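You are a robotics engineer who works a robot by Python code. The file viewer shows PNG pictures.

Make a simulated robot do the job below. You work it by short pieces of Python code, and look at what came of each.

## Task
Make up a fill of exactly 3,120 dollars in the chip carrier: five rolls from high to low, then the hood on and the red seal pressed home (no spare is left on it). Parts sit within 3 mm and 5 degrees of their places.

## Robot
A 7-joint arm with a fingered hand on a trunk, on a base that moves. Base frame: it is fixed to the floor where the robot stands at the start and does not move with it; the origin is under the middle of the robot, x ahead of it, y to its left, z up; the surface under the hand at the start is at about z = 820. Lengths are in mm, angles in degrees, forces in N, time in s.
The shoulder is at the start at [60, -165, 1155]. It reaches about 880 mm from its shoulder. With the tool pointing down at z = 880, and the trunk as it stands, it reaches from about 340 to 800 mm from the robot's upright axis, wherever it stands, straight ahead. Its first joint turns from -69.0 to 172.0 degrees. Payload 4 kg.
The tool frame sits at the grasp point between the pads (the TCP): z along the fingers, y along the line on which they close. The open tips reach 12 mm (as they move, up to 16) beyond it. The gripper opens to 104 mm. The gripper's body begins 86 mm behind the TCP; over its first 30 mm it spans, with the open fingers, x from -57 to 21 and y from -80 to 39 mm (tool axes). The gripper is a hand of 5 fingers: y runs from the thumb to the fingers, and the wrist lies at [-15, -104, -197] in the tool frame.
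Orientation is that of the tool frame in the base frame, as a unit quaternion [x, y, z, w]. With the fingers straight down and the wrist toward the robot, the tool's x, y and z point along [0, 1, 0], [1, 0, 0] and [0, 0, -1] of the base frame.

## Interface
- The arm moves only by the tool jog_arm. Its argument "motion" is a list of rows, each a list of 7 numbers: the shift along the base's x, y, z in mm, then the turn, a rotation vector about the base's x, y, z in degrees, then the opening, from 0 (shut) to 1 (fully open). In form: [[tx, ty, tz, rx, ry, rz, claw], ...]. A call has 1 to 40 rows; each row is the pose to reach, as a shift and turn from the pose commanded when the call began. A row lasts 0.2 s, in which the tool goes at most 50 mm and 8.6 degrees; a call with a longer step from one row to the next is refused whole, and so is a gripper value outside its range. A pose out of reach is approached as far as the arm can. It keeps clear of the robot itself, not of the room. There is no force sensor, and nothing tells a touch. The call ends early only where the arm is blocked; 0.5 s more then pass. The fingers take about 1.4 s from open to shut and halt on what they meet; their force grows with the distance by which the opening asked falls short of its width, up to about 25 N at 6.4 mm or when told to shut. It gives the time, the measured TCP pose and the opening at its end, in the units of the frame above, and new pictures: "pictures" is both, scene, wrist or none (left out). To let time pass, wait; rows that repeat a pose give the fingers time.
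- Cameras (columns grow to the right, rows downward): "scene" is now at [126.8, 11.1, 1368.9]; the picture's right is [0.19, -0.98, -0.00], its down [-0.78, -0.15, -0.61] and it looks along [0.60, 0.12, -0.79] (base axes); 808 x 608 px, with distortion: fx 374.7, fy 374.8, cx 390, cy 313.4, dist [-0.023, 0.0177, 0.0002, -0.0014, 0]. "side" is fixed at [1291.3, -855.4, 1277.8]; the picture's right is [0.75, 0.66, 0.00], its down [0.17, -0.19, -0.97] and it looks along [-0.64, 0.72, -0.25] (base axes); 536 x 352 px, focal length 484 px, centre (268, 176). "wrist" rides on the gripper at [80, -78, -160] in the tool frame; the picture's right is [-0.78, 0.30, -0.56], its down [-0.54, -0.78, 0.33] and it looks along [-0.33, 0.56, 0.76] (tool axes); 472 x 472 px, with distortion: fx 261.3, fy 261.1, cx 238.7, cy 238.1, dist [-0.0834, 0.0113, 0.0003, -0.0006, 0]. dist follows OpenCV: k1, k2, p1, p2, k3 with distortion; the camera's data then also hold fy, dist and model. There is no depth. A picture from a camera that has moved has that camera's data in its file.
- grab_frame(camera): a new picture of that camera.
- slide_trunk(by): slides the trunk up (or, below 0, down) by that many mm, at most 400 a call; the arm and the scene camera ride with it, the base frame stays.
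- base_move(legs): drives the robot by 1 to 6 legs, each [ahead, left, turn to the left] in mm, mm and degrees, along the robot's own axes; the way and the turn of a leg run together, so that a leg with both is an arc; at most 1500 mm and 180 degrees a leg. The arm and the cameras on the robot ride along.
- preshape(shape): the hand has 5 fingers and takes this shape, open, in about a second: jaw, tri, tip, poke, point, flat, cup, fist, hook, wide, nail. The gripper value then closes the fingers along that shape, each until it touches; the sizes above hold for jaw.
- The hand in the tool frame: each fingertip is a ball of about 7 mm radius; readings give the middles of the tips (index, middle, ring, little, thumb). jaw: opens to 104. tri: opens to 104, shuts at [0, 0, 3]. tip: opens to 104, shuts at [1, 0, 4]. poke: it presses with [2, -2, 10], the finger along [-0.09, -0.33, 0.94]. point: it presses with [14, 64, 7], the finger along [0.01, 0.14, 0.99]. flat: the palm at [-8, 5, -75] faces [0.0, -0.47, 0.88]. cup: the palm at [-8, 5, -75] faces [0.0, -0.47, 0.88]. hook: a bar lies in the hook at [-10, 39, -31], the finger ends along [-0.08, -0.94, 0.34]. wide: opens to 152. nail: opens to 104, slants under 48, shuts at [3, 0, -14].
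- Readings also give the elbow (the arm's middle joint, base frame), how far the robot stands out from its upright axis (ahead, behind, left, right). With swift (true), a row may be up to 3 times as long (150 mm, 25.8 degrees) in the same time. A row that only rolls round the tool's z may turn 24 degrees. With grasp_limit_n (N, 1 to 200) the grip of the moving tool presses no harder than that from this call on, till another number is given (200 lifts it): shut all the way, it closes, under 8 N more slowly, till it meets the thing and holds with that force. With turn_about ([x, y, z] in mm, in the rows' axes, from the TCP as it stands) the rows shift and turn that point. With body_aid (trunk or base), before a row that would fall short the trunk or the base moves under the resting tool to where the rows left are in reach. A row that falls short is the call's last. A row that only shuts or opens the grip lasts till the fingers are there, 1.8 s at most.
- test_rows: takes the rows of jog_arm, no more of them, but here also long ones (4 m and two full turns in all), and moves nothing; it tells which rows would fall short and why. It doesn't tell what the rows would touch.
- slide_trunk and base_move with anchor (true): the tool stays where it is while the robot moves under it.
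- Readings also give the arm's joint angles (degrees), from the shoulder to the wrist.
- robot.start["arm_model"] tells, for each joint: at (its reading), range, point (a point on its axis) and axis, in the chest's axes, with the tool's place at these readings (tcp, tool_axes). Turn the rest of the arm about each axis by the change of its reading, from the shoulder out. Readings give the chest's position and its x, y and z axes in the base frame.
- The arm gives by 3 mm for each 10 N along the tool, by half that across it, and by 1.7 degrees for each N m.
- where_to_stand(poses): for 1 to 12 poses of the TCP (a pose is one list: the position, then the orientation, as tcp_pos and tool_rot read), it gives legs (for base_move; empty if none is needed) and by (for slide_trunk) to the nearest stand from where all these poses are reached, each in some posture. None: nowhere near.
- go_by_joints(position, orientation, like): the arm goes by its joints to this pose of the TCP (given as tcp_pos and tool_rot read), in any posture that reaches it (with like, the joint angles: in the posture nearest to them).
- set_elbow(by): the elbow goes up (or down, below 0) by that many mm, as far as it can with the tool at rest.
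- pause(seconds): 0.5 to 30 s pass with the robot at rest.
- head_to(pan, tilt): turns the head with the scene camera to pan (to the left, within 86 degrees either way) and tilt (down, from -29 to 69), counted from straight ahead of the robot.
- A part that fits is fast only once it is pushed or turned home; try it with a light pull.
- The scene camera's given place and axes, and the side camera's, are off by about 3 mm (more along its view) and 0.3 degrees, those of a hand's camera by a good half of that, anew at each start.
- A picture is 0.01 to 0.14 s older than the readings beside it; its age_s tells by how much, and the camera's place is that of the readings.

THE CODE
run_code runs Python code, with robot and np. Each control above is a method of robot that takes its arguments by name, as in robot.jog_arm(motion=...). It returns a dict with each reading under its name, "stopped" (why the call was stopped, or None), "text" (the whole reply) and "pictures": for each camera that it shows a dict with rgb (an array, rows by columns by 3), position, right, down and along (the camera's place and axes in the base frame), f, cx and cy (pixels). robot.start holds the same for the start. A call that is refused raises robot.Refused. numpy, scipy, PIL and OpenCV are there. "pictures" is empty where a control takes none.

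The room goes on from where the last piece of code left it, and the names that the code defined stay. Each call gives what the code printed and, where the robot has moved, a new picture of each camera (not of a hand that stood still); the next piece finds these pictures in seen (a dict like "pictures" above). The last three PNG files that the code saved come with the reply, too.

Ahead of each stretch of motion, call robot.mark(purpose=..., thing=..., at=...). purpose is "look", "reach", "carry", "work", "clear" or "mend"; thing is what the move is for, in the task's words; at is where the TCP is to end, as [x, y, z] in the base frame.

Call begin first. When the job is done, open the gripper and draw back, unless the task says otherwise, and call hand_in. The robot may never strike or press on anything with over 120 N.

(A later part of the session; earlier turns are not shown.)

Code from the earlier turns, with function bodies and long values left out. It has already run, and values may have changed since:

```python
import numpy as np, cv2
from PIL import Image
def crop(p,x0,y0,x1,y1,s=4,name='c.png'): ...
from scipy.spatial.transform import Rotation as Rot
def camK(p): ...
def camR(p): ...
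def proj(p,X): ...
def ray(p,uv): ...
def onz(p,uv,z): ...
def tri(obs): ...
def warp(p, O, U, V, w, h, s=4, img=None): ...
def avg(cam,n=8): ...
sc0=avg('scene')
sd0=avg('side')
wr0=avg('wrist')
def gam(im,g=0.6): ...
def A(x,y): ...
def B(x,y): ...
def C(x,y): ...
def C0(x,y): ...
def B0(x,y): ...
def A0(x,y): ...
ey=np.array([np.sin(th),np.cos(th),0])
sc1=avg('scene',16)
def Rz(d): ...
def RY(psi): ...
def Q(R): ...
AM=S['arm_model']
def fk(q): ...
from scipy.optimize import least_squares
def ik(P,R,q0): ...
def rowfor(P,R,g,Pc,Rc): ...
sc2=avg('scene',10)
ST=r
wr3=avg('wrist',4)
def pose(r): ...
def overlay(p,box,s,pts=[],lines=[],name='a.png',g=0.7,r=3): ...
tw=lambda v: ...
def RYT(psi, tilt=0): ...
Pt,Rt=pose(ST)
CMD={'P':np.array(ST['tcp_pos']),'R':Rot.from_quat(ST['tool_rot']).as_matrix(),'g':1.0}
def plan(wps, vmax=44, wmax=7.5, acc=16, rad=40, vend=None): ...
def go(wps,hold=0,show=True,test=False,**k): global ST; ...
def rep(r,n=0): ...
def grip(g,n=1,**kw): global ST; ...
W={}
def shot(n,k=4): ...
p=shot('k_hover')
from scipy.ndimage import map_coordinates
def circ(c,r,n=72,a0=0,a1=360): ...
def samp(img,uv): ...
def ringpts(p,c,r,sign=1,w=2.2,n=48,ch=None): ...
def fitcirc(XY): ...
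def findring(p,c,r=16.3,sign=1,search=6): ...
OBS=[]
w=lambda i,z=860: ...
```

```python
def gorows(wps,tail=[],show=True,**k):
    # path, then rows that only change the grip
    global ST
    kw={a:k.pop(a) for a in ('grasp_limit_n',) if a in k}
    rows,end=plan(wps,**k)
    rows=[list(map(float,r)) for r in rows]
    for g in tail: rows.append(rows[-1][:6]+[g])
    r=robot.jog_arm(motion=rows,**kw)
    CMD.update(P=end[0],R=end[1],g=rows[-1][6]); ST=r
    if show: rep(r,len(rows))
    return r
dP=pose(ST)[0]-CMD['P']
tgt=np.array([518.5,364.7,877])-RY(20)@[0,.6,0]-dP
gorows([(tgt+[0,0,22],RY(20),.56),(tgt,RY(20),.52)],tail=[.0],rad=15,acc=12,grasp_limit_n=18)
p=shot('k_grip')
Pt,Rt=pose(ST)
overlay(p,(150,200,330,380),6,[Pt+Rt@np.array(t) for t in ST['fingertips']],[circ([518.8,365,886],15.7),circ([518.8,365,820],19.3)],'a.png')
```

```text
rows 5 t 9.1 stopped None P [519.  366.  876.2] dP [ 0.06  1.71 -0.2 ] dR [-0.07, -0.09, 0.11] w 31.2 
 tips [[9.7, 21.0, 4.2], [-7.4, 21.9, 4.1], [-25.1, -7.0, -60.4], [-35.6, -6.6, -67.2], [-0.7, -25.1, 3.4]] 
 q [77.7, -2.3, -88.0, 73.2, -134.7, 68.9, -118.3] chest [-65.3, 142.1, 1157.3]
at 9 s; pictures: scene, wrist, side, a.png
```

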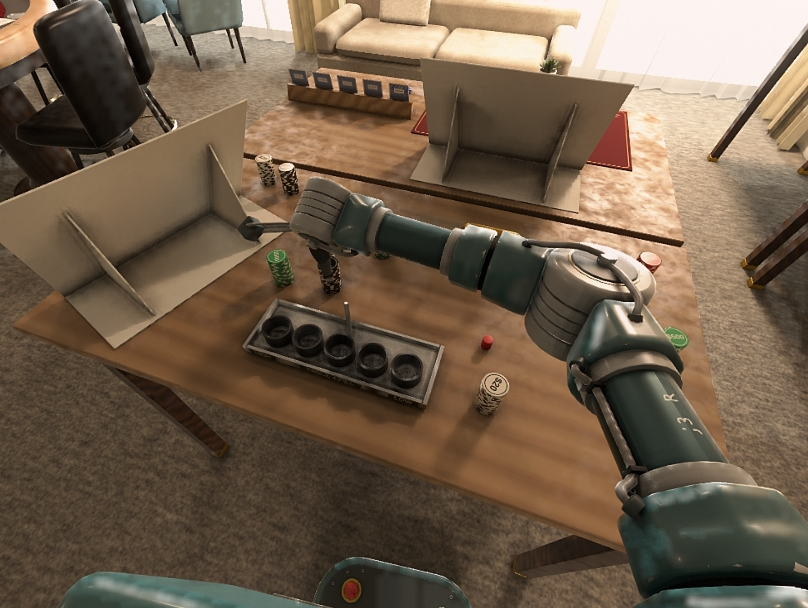

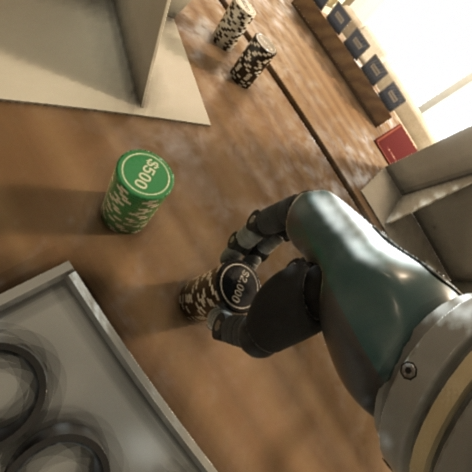

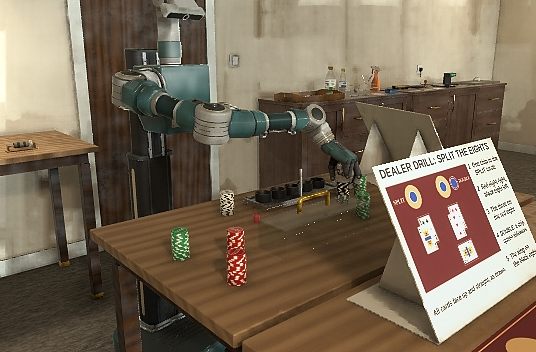

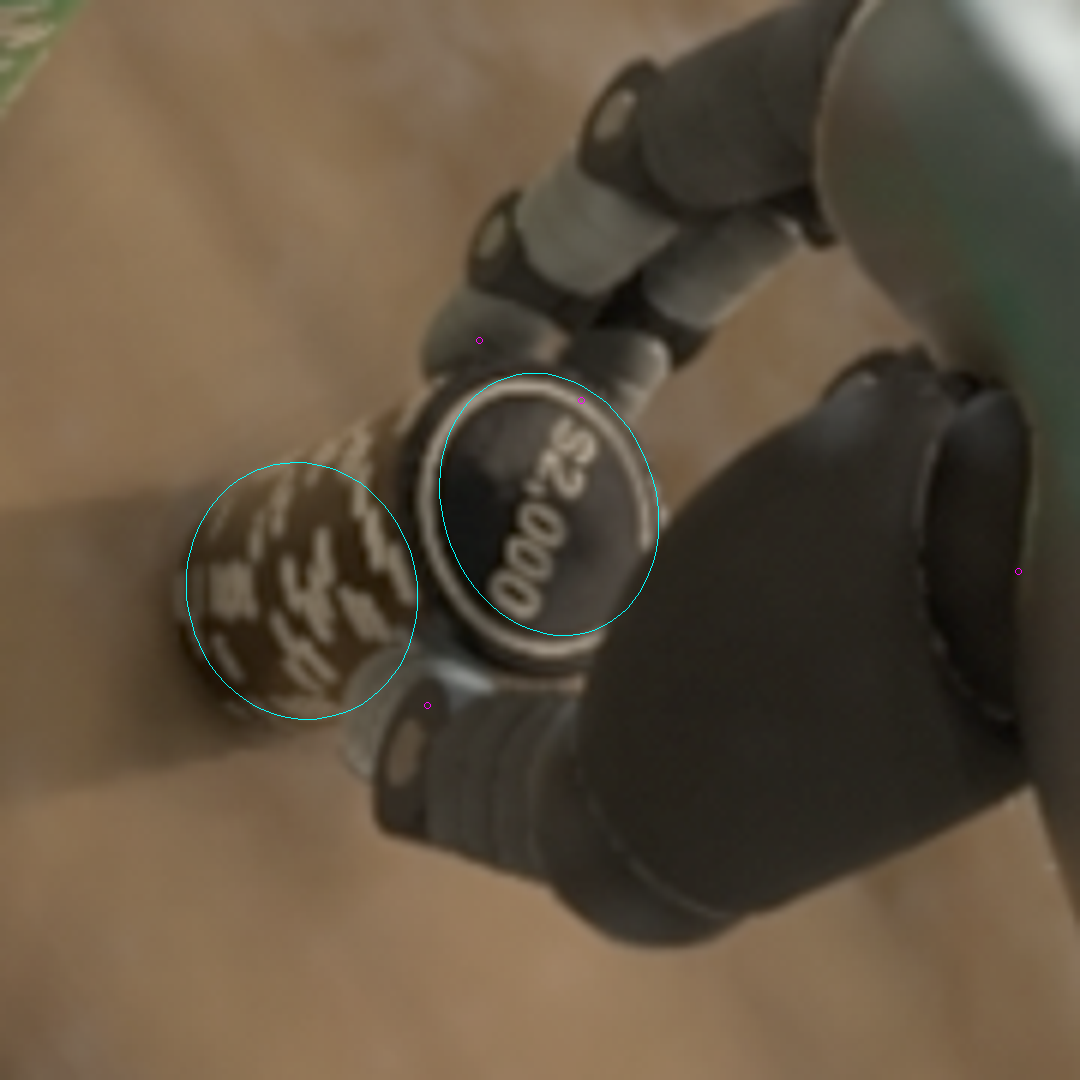

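```python
robot.mark(purpose="carry",thing="$2000 roll",at=[383,415,889])
P=CMD['P']
go([([P[0],P[1],945],RY(20),0),([400,409,945],RY(20),0),([383.5,415,932],RY(20),0)],rad=[45,20],acc=14)
p=shot('w1_hover',6)
Pt,Rt=pose(ST)
overlay(p,(60,200,300,440),5,[],[circ(w(i)+[1.5,2,0],rr) for i in(1,2,3) for rr in(22,26)],'a.png',g=.55)
```

```text
rows 8 t 11.1 stopped None P [382.9 416.7 932.7] dP [-0.6  1.7  0.7] dR [-0.16, -0.03, 0.11] w 29.1 
 tips [[8.7, 19.7, 3.7], [-10.4, 22.3, 3.7], [-24.5, -4.6, -65.6], [-37.2, -5.7, -70.0], [0.7, -23.8, 3.9]] 
 q [86.9, -8.7, -90.8, 91.4, -129.8, 83.9, -97.9] chest [-65.4, 142.4, 1151.4]
at 11 s; pictures: scene, wrist, side, a.png
```

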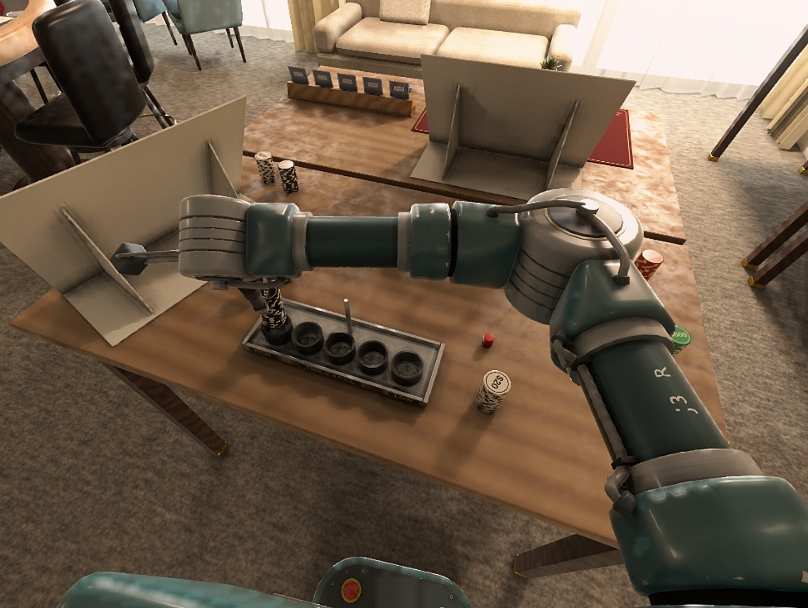

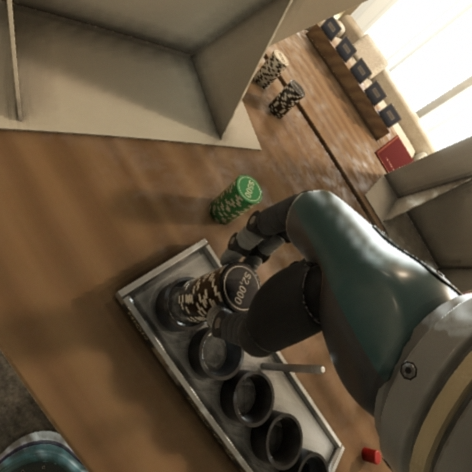

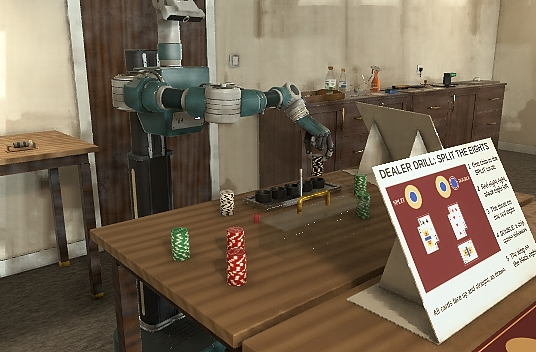

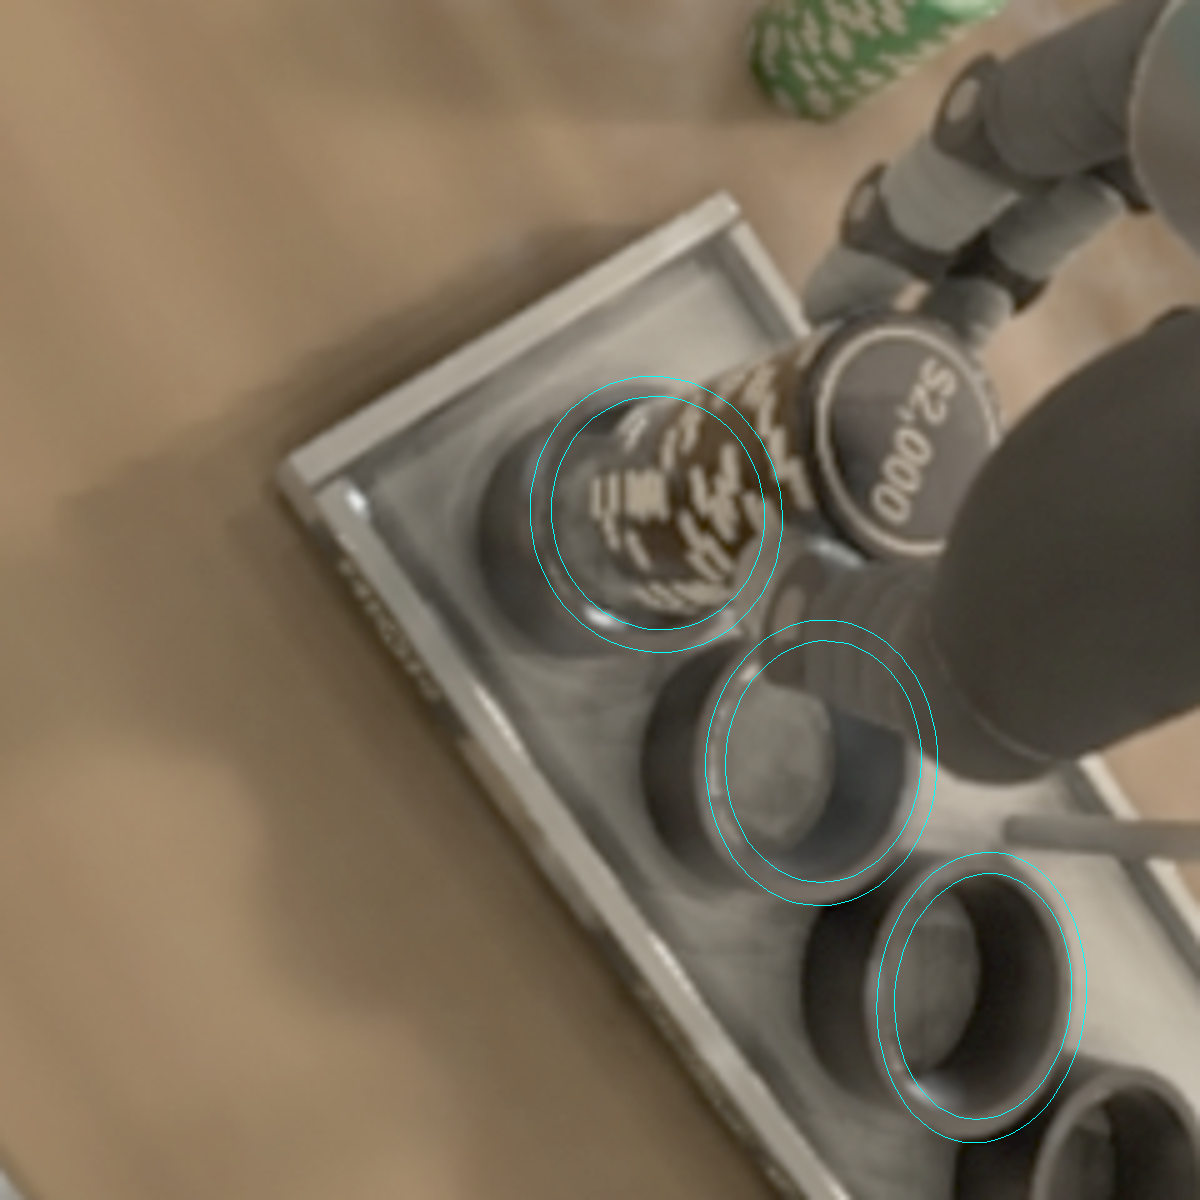

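```python
def topview(p,z,xr,yr,s=6,g=.55,grid=10):
    im=gam(warp(p,[xr[1],yr[1],z],[0,-1,0],[-1,0,0],yr[1]-yr[0],xr[1]-xr[0],s),g).copy()
    for x in np.arange(np.ceil(xr[0]/grid)*grid,xr[1],grid):
        for y in np.arange(np.ceil(yr[0]/grid)*grid,yr[1],grid):
            u,v=int(round((yr[1]-y)*s)),int(round((xr[1]-x)*s))
            if 0<=v<im.shape[0] and 0<=u<im.shape[1]: cv2.circle(im,(u,v),2 if (x%50==0 and y%50==0) else 0,(255,255,0),-1)
    return im
ims=[topview(q,858,(310,430),(150,460),5) for q in (W['w1_hover'],W['k_hover'],sc2)]
Image.fromarray(np.vstack(ims)).save('a.png')
sc4=avg('scene',6); sd4=avg('side',6)
crop(gam(sc4['rgb'],.55),235,270,335,370,10,'b.png')
crop(gam(sd4['rgb'],.6),280,130,350,205,14,'c.png')
for n,c in [('k_grip',[517.7,464.9,886]),('w1_hover',[517.7,464.9,886])]:
    cc,r_,e,uv=findring(W[n],c); print(n,cc,r_,e,len(uv)); OBS.append(('gL',W[n],uv))
```

```text
k_grip [516.01 464.7  886.  ] 15.576556834274204 0.015345129515434763 48
w1_hover [515.99 464.69 886.  ] 15.569160282847259 0.09739247149171071 45
at 11 s; pictures: a.png, b.png, c.png
```

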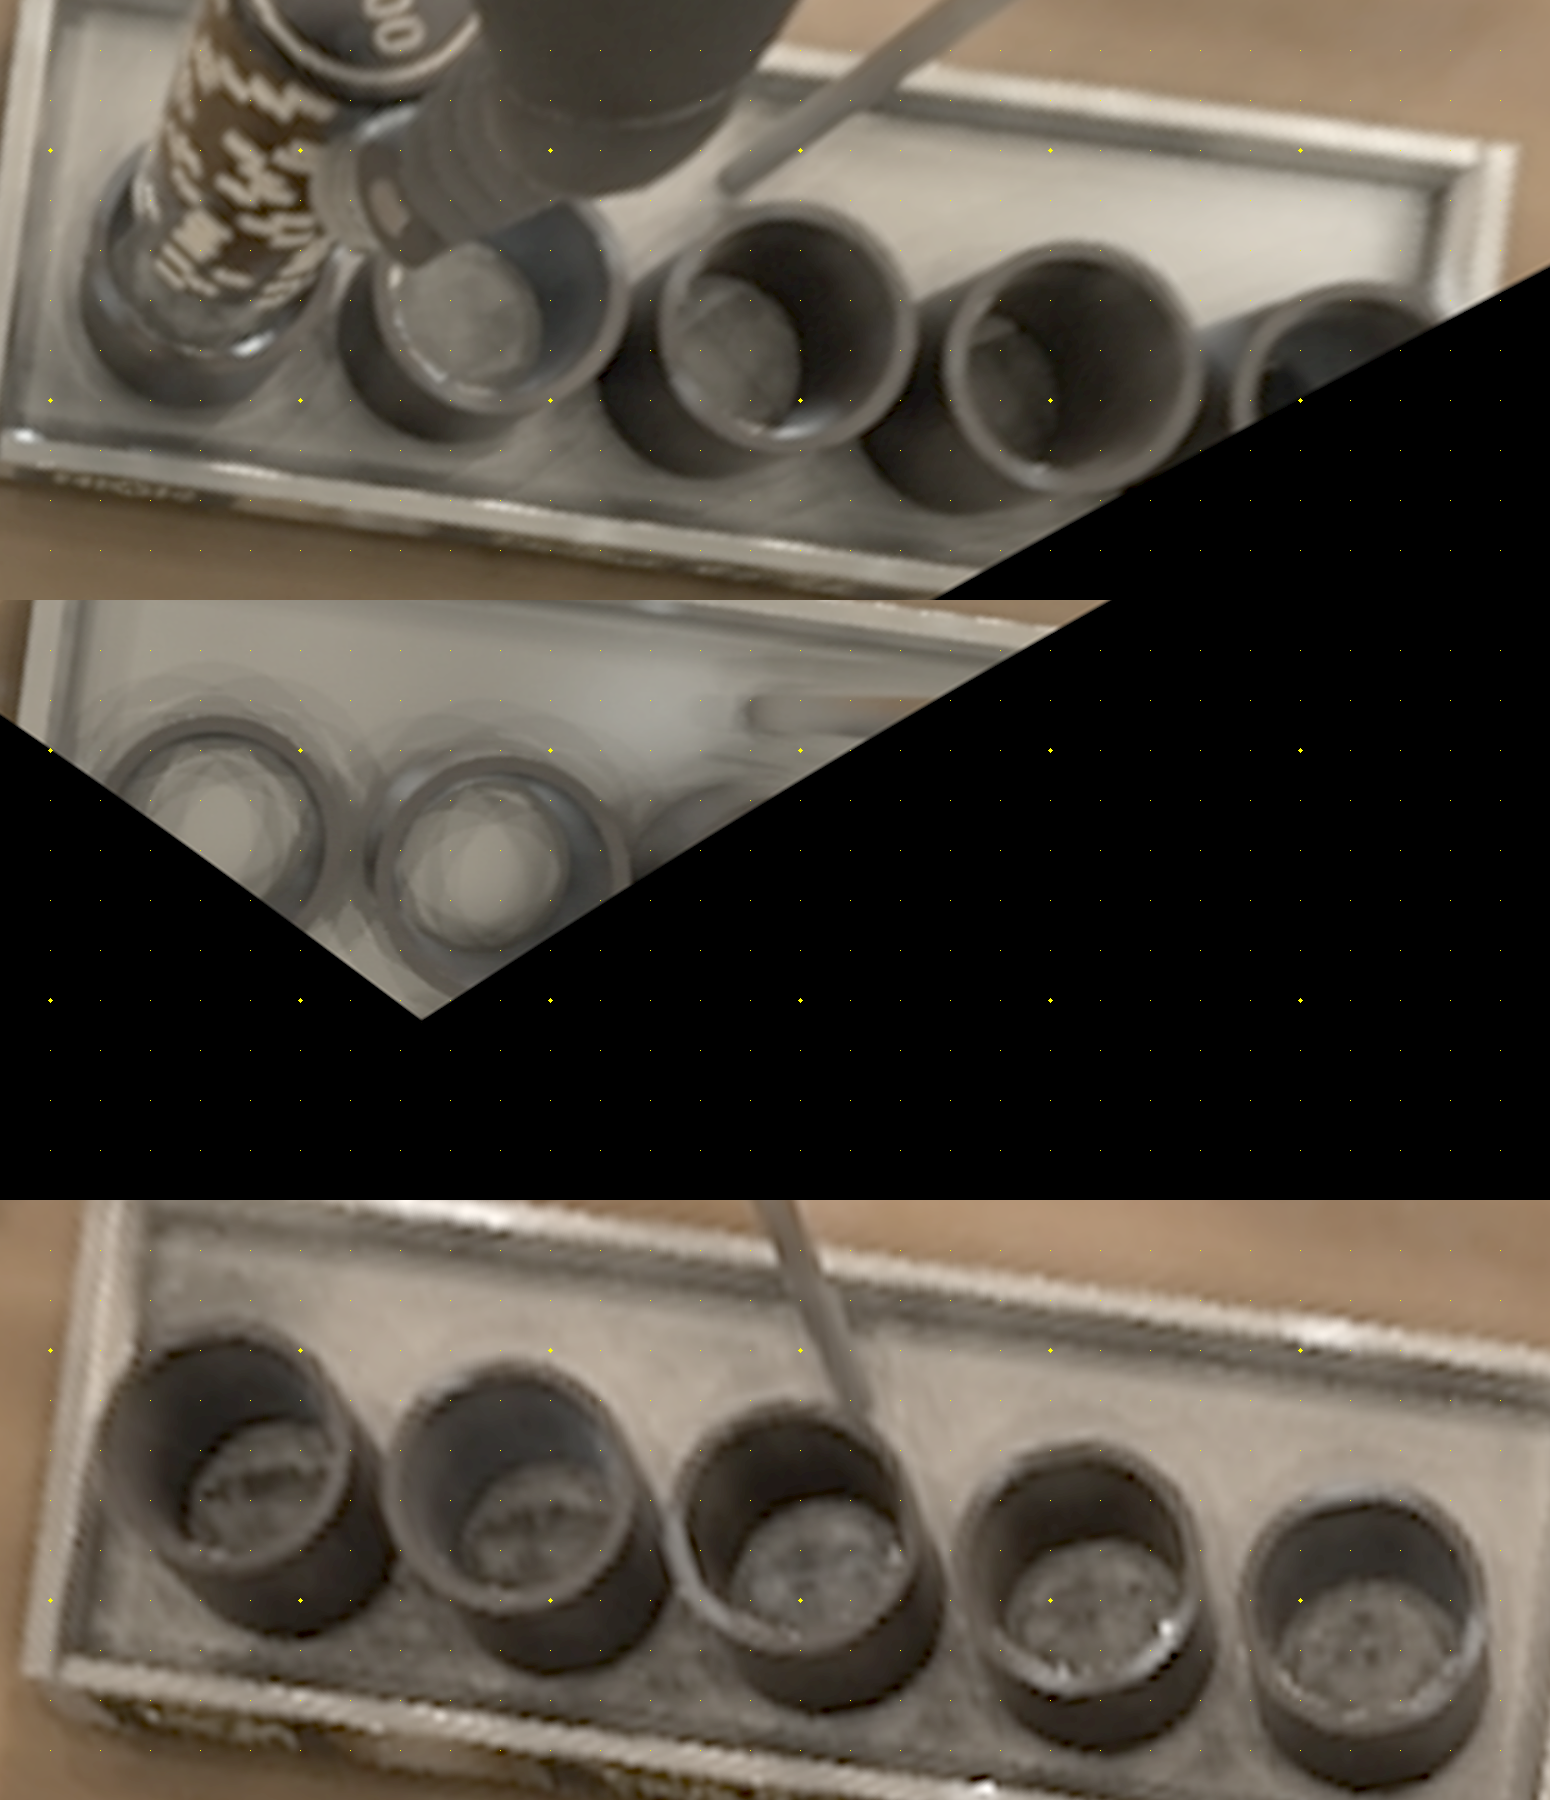

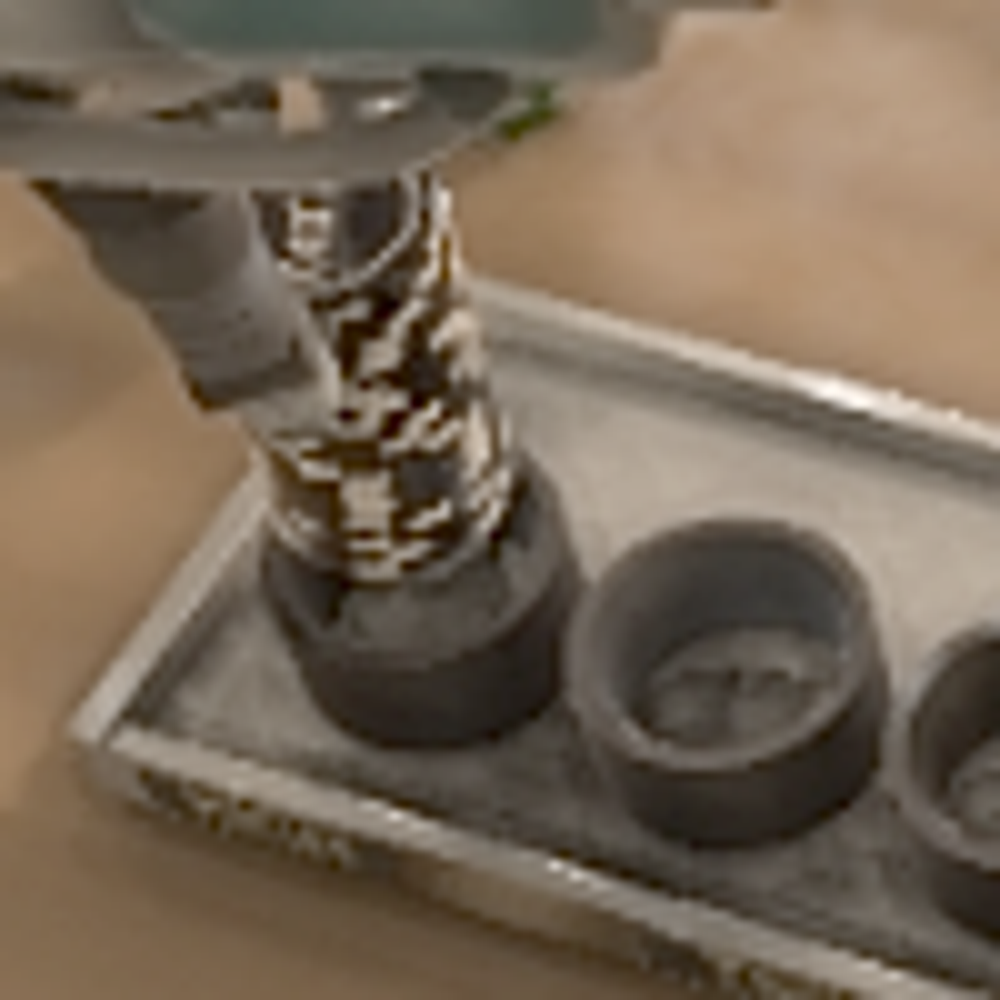

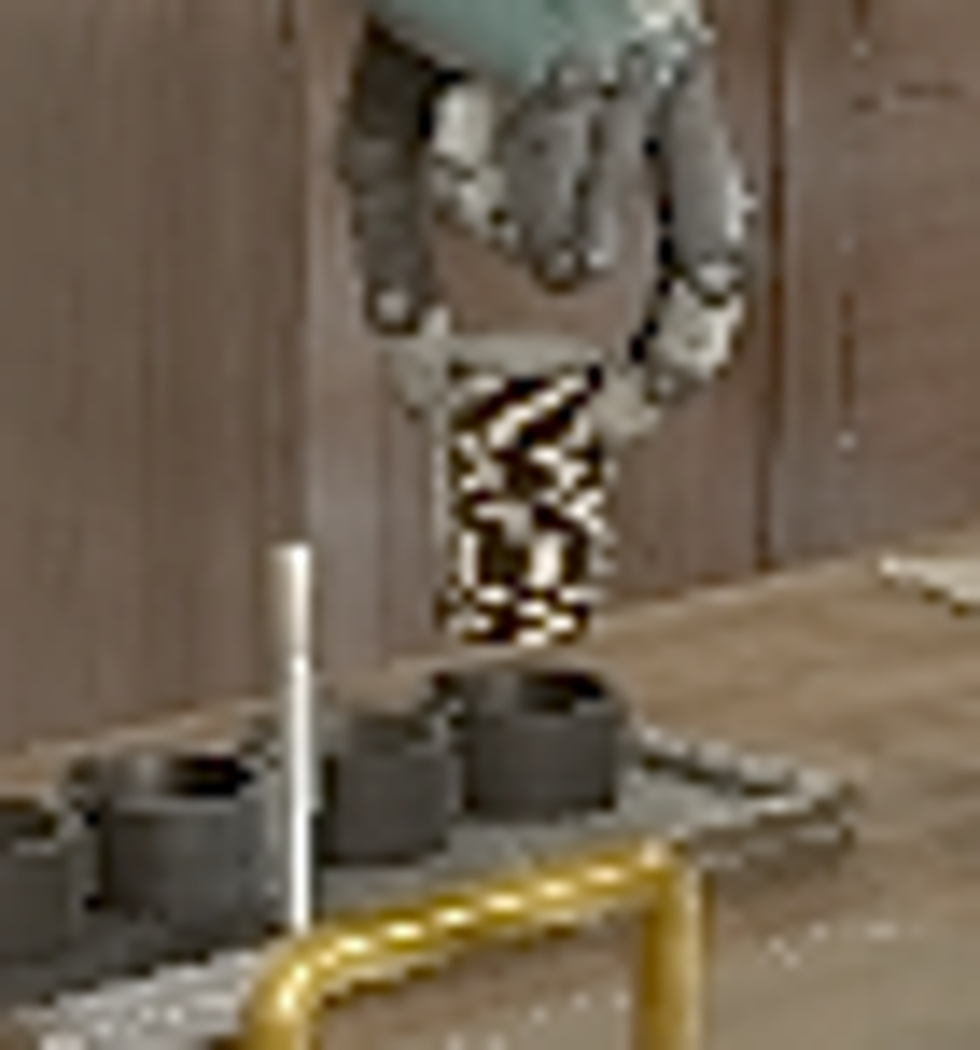

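```python
from scipy.ndimage import gaussian_filter
RR=19.4;RH=66.;RING=15.62
def hp(p,s0=.7,s1=4):
    g=np.log(p['rgb'].astype(float).mean(2)+12); return gaussian_filter(g,s0)-gaussian_filter(g,s1)
def ring3d(p,c,sign=1):
    cc,r_,e,uv=findring(p,c,r=RING,sign=sign,search=5)
    k=RING/r_; return p['position']+(cc-p['position'])*k,cc,e,len(uv)
def rollpose(ref,cref,cur,c0,verbose=True):
    # cref: top centre in ref view (upright); c0: guess of top centre in cur view
    v=ref['position']-cref; a0=np.arctan2(v[1],v[0])
    v2=cur['position']-c0; dyaw=np.arctan2(v2[1],v2[0])-a0
    aa,zz=np.meshgrid(a0+np.radians(np.arange(-62,25,2.)),np.arange(-64,-8,1.))
    side=np.c_[RR*np.cos(aa.ravel()),RR*np.sin(aa.ravel()),zz.ravel()]
    aa,zz=np.meshgrid(a0+np.radians(np.arange(25,55,2.)),np.arange(-64,-45,1.))
    side=np.r_[side,np.c_[RR*np.cos(aa.ravel()),RR*np.sin(aa.ravel()),zz.ravel()]]
    xx,yy=np.meshgrid(np.arange(-18,18.1,.8),np.arange(-18,18.1,.8)); m=np.hypot(xx,yy)<17.5
    top=np.c_[xx[m],yy[m],0*xx[m]]
    M=np.r_[side,top]; ns=len(side)
    Rr=pose(ref['st'])[1];Rc=pose(cur['st'])[1]; D=Rc@Rr.T; yaw=np.degrees(np.arctan2(D[1,0],D[0,0]))
    x=np.r_[c0,0,0,yaw]
    def nrm(a): 
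        a=a.copy(); a[:ns]=(a[:ns]-a[:ns].mean())/a[:ns].std(); a[ns:]=(a[ns:]-a[ns:].mean())/a[ns:].std(); return a
    RM=lambda x: Rot.from_rotvec(np.radians([x[3],x[4],0])).as_matrix()@Rz(x[5])
    for s0 in (1.8,1.1,.6):
        hr,hc=hp(ref,s0,5),hp(cur,s0,5)
        t=nrm(samp(hr,proj(ref,M+cref)))
        f=lambda x: nrm(samp(hc,proj(cur,M@RM(x).T+x[:3])))-t
        s=least_squares(f,x,loss='soft_l1',f_scale=.5,diff_step=None,x_scale=1.,jac='3-point'); x=s.x
    b=x[:3]+RM(x)@[0,0,-RH]
    if verbose: print('top',x[:3],'tilt',x[3:5],'yaw',round(x[5]-yaw,1),'bottom',b,'rms side/top',round(s.fun[:ns].std(),2),round(s.fun[ns:].std(),2))
    return x[:3],RM(x),b
def cyl(top,Rm,r=RR): return [circ([0,0,0],r)@Rm.T+top,circ([0,0,-RH],r)@Rm.T+top]
cref=np.array([518.81,365.02,886.])
print(ring3d(W['k_hover'],cref),ring3d(W['k_grip'],cref),ring3d(W['w1_hover'],[382,416,942]))
rollpose(W['k_hover'],cref,W['k_grip'],np.array([517,365,886.]))
top,Rm,b=rollpose(W['k_hover'],cref,W['w1_hover'],np.array([381.5,416,942.]))
WELL=lambda i,z=858: np.array([364.6,302.5,z])+np.array([np.sin(np.radians(7.9)),np.cos(np.radians(7.9)),0])*57.8*(3-i)
i1=overlay(W['w1_hover'],(140,240,290,400),6,[],cyl(top,Rm)+[(circ(WELL(i),rr),(255,255,0)) for i in(1,2,3) for rr in(21.8,25.3)],'a.png',g=.55)
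overlay(W['k_hover'],(150,255,240,335),10,[],cyl(cref,np.eye(3)),'b.png',g=.55)
print(WELL(1))
```

```text
(array([518.08, 365.33, 887.42]), array([518.81, 365.01, 886.  ]), np.float64(0.011177328073174841), 48) (array([516.54, 365.12, 885.55]), array([516.25, 365.26, 886.  ]), np.float64(0.07273197521227814), 43) (array([385.25, 412.63, 937.95]), array([382.57, 413.99, 942.  ]), np.float64(0.19765565954634035), 39)
top [517.49 364.75 884.17] tilt [0.   0.23] yaw -0.1 bottom [517.23 364.75 818.17] rms side/top 0.37 0.61
top [384.82 412.88 938.4 ] tilt [2.31 1.99] yaw -1.4 bottom [382.53 415.55 872.5 ] rms side/top 0.72 0.77
[380.49 417.   858.  ]
at 11 s; pictures: a.png, b.png
```

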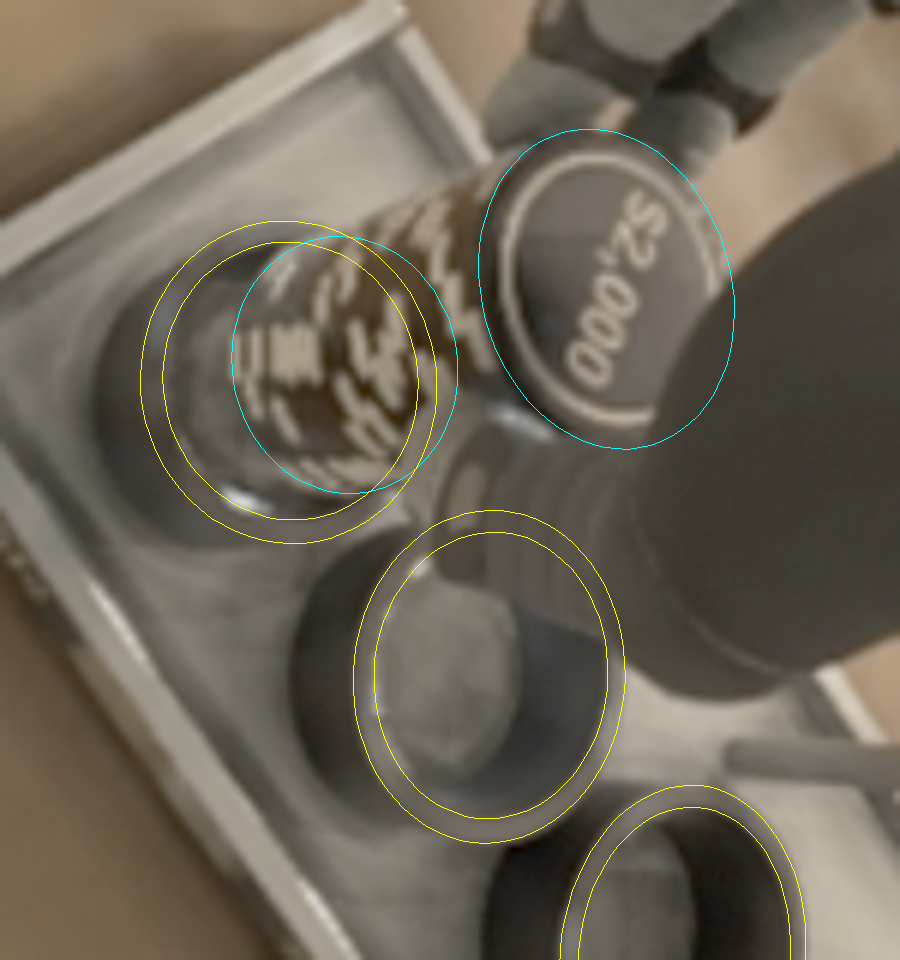

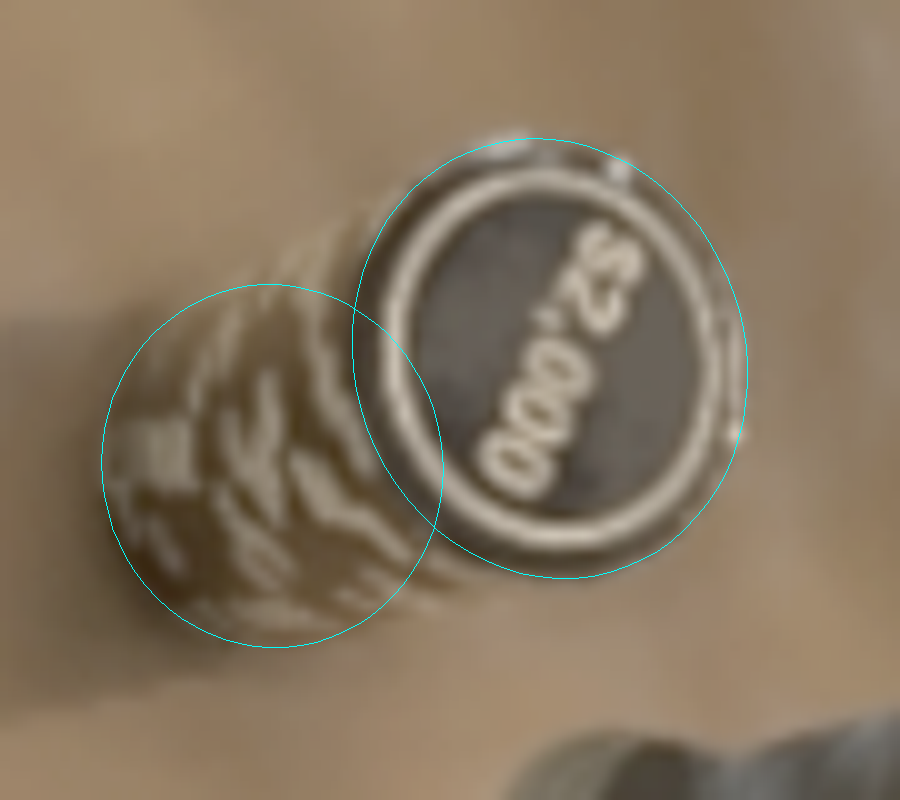

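```python
top2,Rm2,b2=rollpose(W['k_grip'],np.array([516.4,365.2,886.]),W['w1_hover'],np.array([383,414,941.]))
top3,Rm3,b3=rollpose(W['k_hover'],np.array([518.08,365.33,887.42]),W['w1_hover'],np.array([383,414,941.]))
off=np.array([0.5,-2,0])
L=lambda off:[x+off for x in cyl(top3,Rm3)]+[(circ(WELL(i)+off,rr),(255,255,0)) for i in(1,2,3) for rr in(21.8,25.3)]
overlay(sc4,(245,275,335,365),11,[],L(off),'a.png',g=.55)
overlay(sd4,(290,145,340,200),18,[],L(np.array([-1.,-2,2])),'b.png',g=.55)
```

```text
top [384.25 413.23 939.35] tilt [2.61 1.98] yaw -0.6 bottom [381.97 416.22 873.45] rms side/top 0.54 0.57
top [384.08 413.26 939.51] tilt [2.64 2.04] yaw -1.0 bottom [381.74 416.31 873.63] rms side/top 0.74 0.76
at 11 s; pictures: a.png, b.png
```

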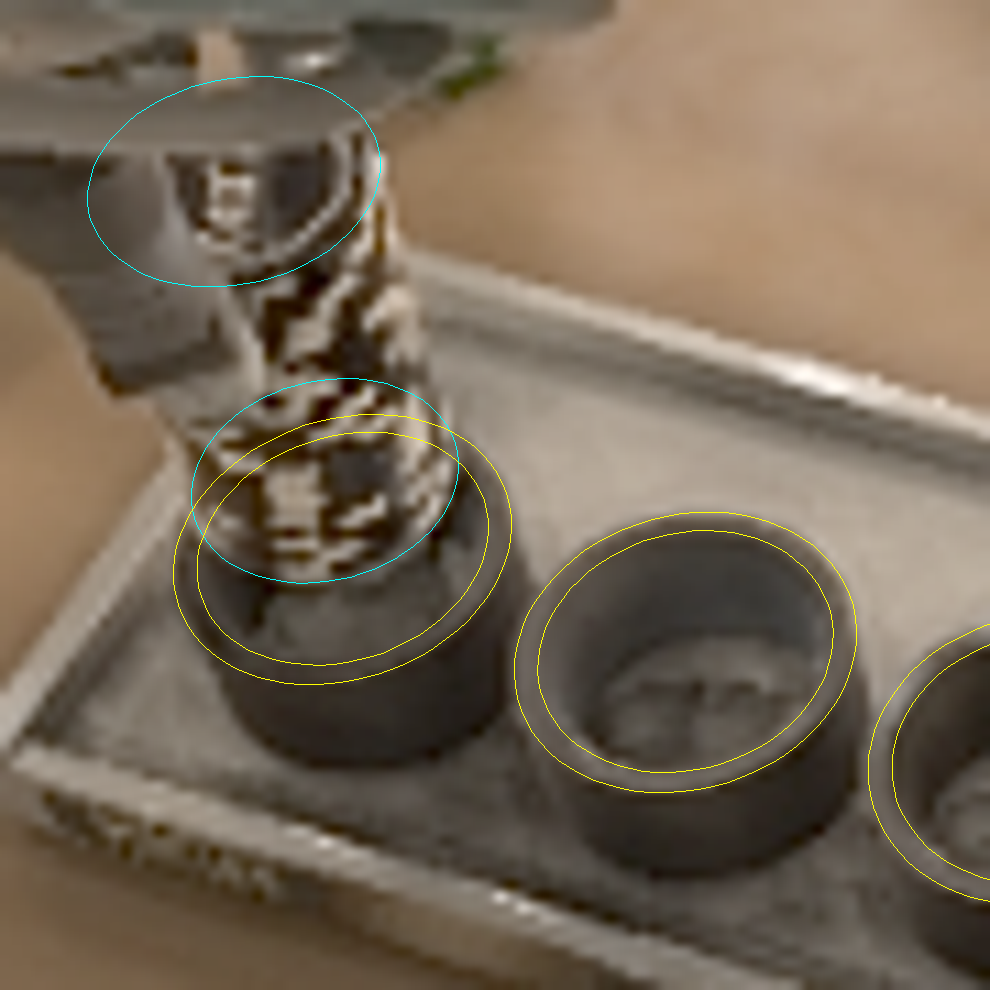

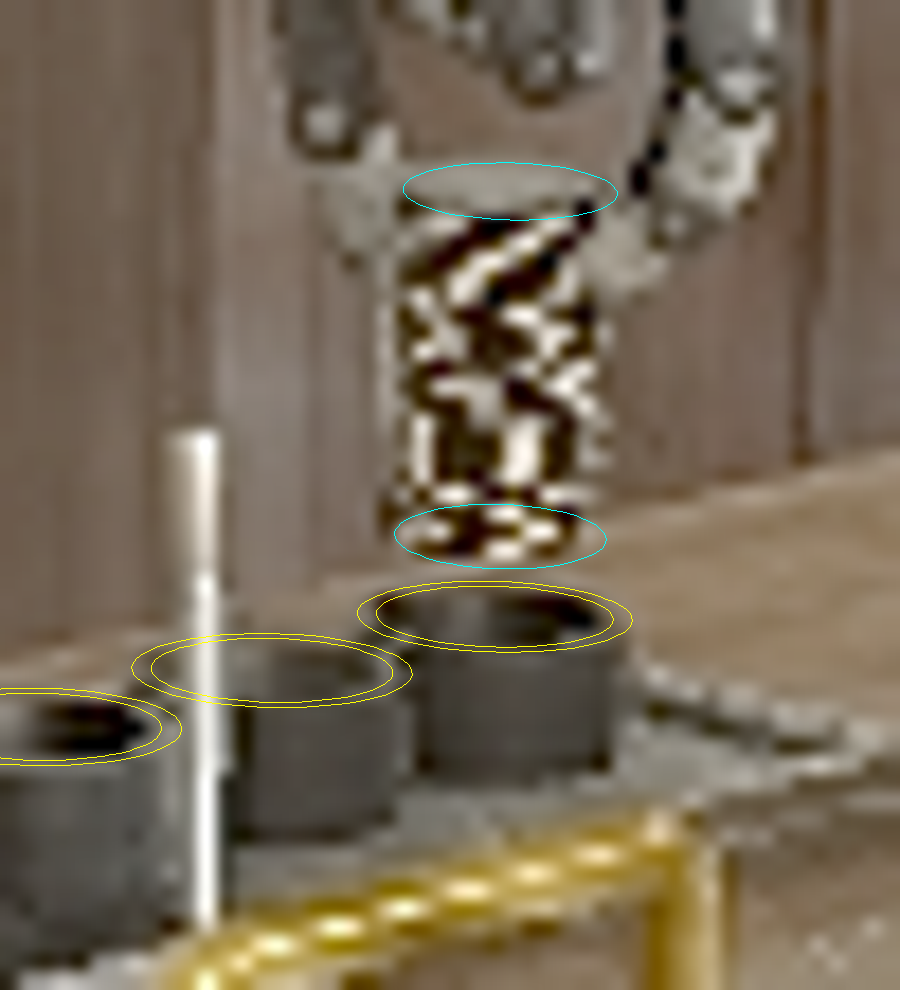

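```python
def upright(Rm):
    a=Rm[:,2]; ax=np.cross(a,[0,0,1.]); return Rot.from_rotvec(ax/np.linalg.norm(ax)*np.arcsin(np.linalg.norm(ax))).as_matrix()
def cmdfor(b,Rc,target):
    Pm,_=pose(ST); return np.array(target,float)+Rc@(Pm-b)-(Pm-CMD['P']),Rc@CMD['R']
Rc=upright(Rm3); wl=WELL(1)
P1,R1=cmdfor(b3,Rc,[wl[0],wl[1],863]); P2,_=cmdfor(b3,Rc,[wl[0],wl[1],832])
print(P1,P2)
go([(P1,R1,0),(P2,R1,0)],rad=3,vmax=11,wmax=2.5,acc=7,vend=4)
p=shot('w1_down',4)
top,Rm,b=rollpose(W['k_grip'],np.array([516.4,365.2,886.]),p,np.array([380.5,417,898.]))
print(ring3d(p,[380.5,417,898]))
overlay(p,(140,240,290,400),6,[],cyl(top,Rm)+[(circ(WELL(i),rr),(255,255,0)) for i in(1,2,3) for rr in(21.8,25.3)],'a.png',g=.55)
```

```text
[380.15 418.42 921.3 ] [380.15 418.42 890.3 ]
rows 6 t 12.6 stopped None P [378.3 419.9 888.8] dP [-1.85  1.48 -1.5 ] dR [0.27, 0.06, 0.3] w 28.0 
 tips [[8.9, 19.8, 3.8], [-7.3, 22.5, 3.8], [-24.5, -4.6, -65.6], [-37.2, -5.7, -70.0], [-0.1, -23.8, 3.3]] 
 q [81.6, -10.8, -93.3, 89.7, -136.5, 85.3, -98.1] chest [-64.9, 141.4, 1148.2]
top [380.23 416.86 896.73] tilt [0.11 0.01] yaw 1.6 bottom [380.21 416.98 830.73] rms side/top 0.82 0.52
(array([379.57, 417.14, 897.68]), array([379.33, 417.27, 898.  ]), np.float64(0.010461252170298252), 39)
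at 13 s; pictures: scene, wrist, side, a.png
```

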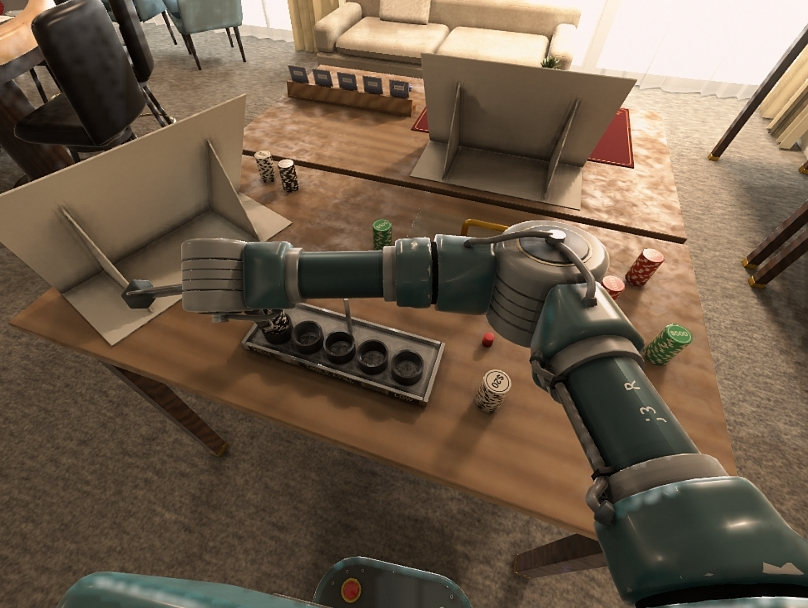

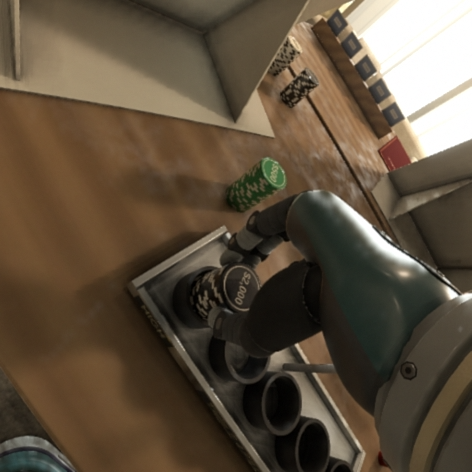

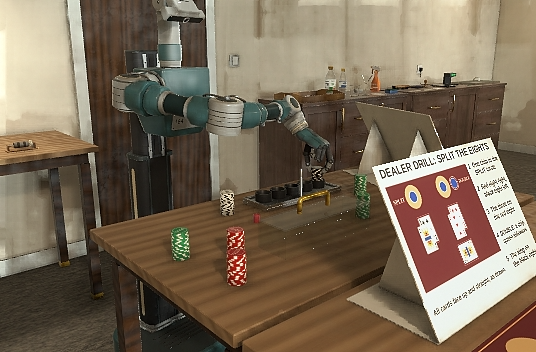

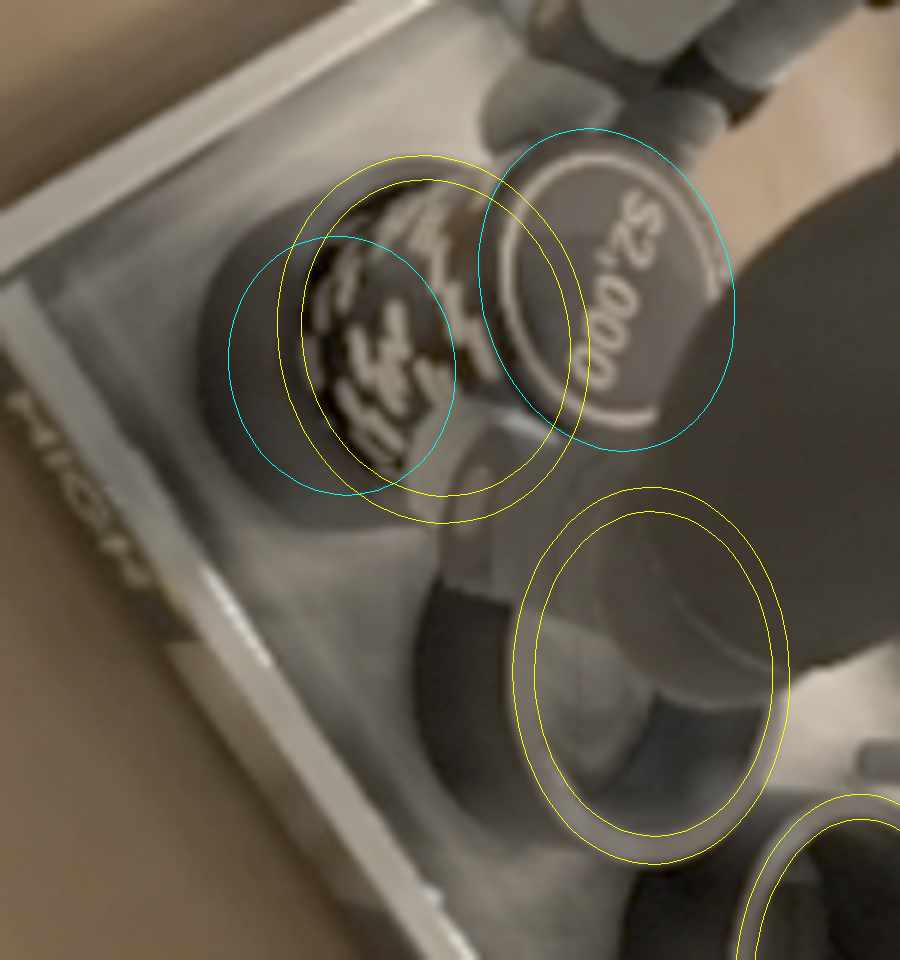

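```python
print(tri([(sc0,(151,111)),(sc2,(245,98)),(sd0,(432,117))]))
print(tri([(sc2,(0,203)),(sd0,(357,102))]))
print(onz(sc2,[(291,225),(113,346),(262,241),(153,314)],822))
print(tri([(sc0,(116,155)),(sc2,(209,144))]))
print(tri([(sc0,(346,65)),(sc2,(420,57))]),tri([(sc0,(558,91)),(sd0,(371,170))]))
```

```text
(array([ 699.85,  542.38, 1079.09]), [array([-1.1, -2.2]), array([0.1, 0.1]), array([-0.5,  1. ])])
(array([ 346.17,  698.84, 1088.73]), [array([-0.5, -0.6]), array([-0.1,  0.2])])
[[674.81 504.31 822.  ]
 [308.09 694.51 822.  ]
 [611.91 547.38 822.  ]
 [385.04 666.31 822.  ]]
(array([ 647.65,  610.75, 1016.34]), [array([0.2, 0.5]), array([-0.1, -0.5])])
(array([ 957.36,  266.81, 1077.27]), [array([-0. , -0.3]), array([0. , 0.3])]) (array([ 894.5 , -145.56, 1081.41]), [array([0.2, 1.1]), array([ 0.7, -0.9])])
at 13 s; pictures: none, as the robot has not moved
```

```python
robot.mark(purpose="clear",thing="$2000 roll",at=[380,418,930])
grip(.52)
robot.mark(purpose="reach",thing="$500 roll",at=[516,465,877])
P=CMD['P'].copy()
go([([P[0],P[1],940],CMD['R'],.55),([490,456,935],RY(20),.6),([516.5,464,918],RY(20),.6)],rad=[22,20],acc=14)
p=shot('gL_hover')
print(ring3d(p,[516,464.7,886]))
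crop(gam(p['rgb'],.7),0,150,330,472,3,'a.png')
```

```text
rows 1 t 14.3 stopped None P [378.3 419.9 889. ] dP [-1.85  1.48 -1.3 ] dR [0.27, 0.06, 0.3] w 54.4 
 tips [[8.7, 32.8, 3.6], [-8.5, 33.4, 4.2], [-25.1, -7.3, -55.7], [-35.8, -8.4, -62.3], [0.6, -34.6, 2.9]] 
 q [81.6, -10.8, -93.4, 89.7, -136.6, 85.2, -98.1] chest [-65.2, 141.2, 1148.6]
rows 8 t 16.5 stopped None P [515.3 466.4 918.5] dP [-1.2  2.4  0.5] dR [-0.16, -0.03, 0.11] w 61.6 
 tips [[8.8, 37.0, 3.6], [-7.4, 38.5, 3.7], [-25.3, -7.2, -55.1], [-35.8, -8.4, -62.3], [0.1, -39.6, 2.7]] 
 q [83.7, -21.3, -87.3, 50.4, -128.4, 68.0, -122.5] chest [-63.9, 142.2, 1152.6]
(array([516.6 , 465.21, 887.34]), array([517.31, 464.86, 886.  ]), np.float64(0.008322706730038654), 46)
at 16 s; pictures: scene, wrist, side, a.png
```

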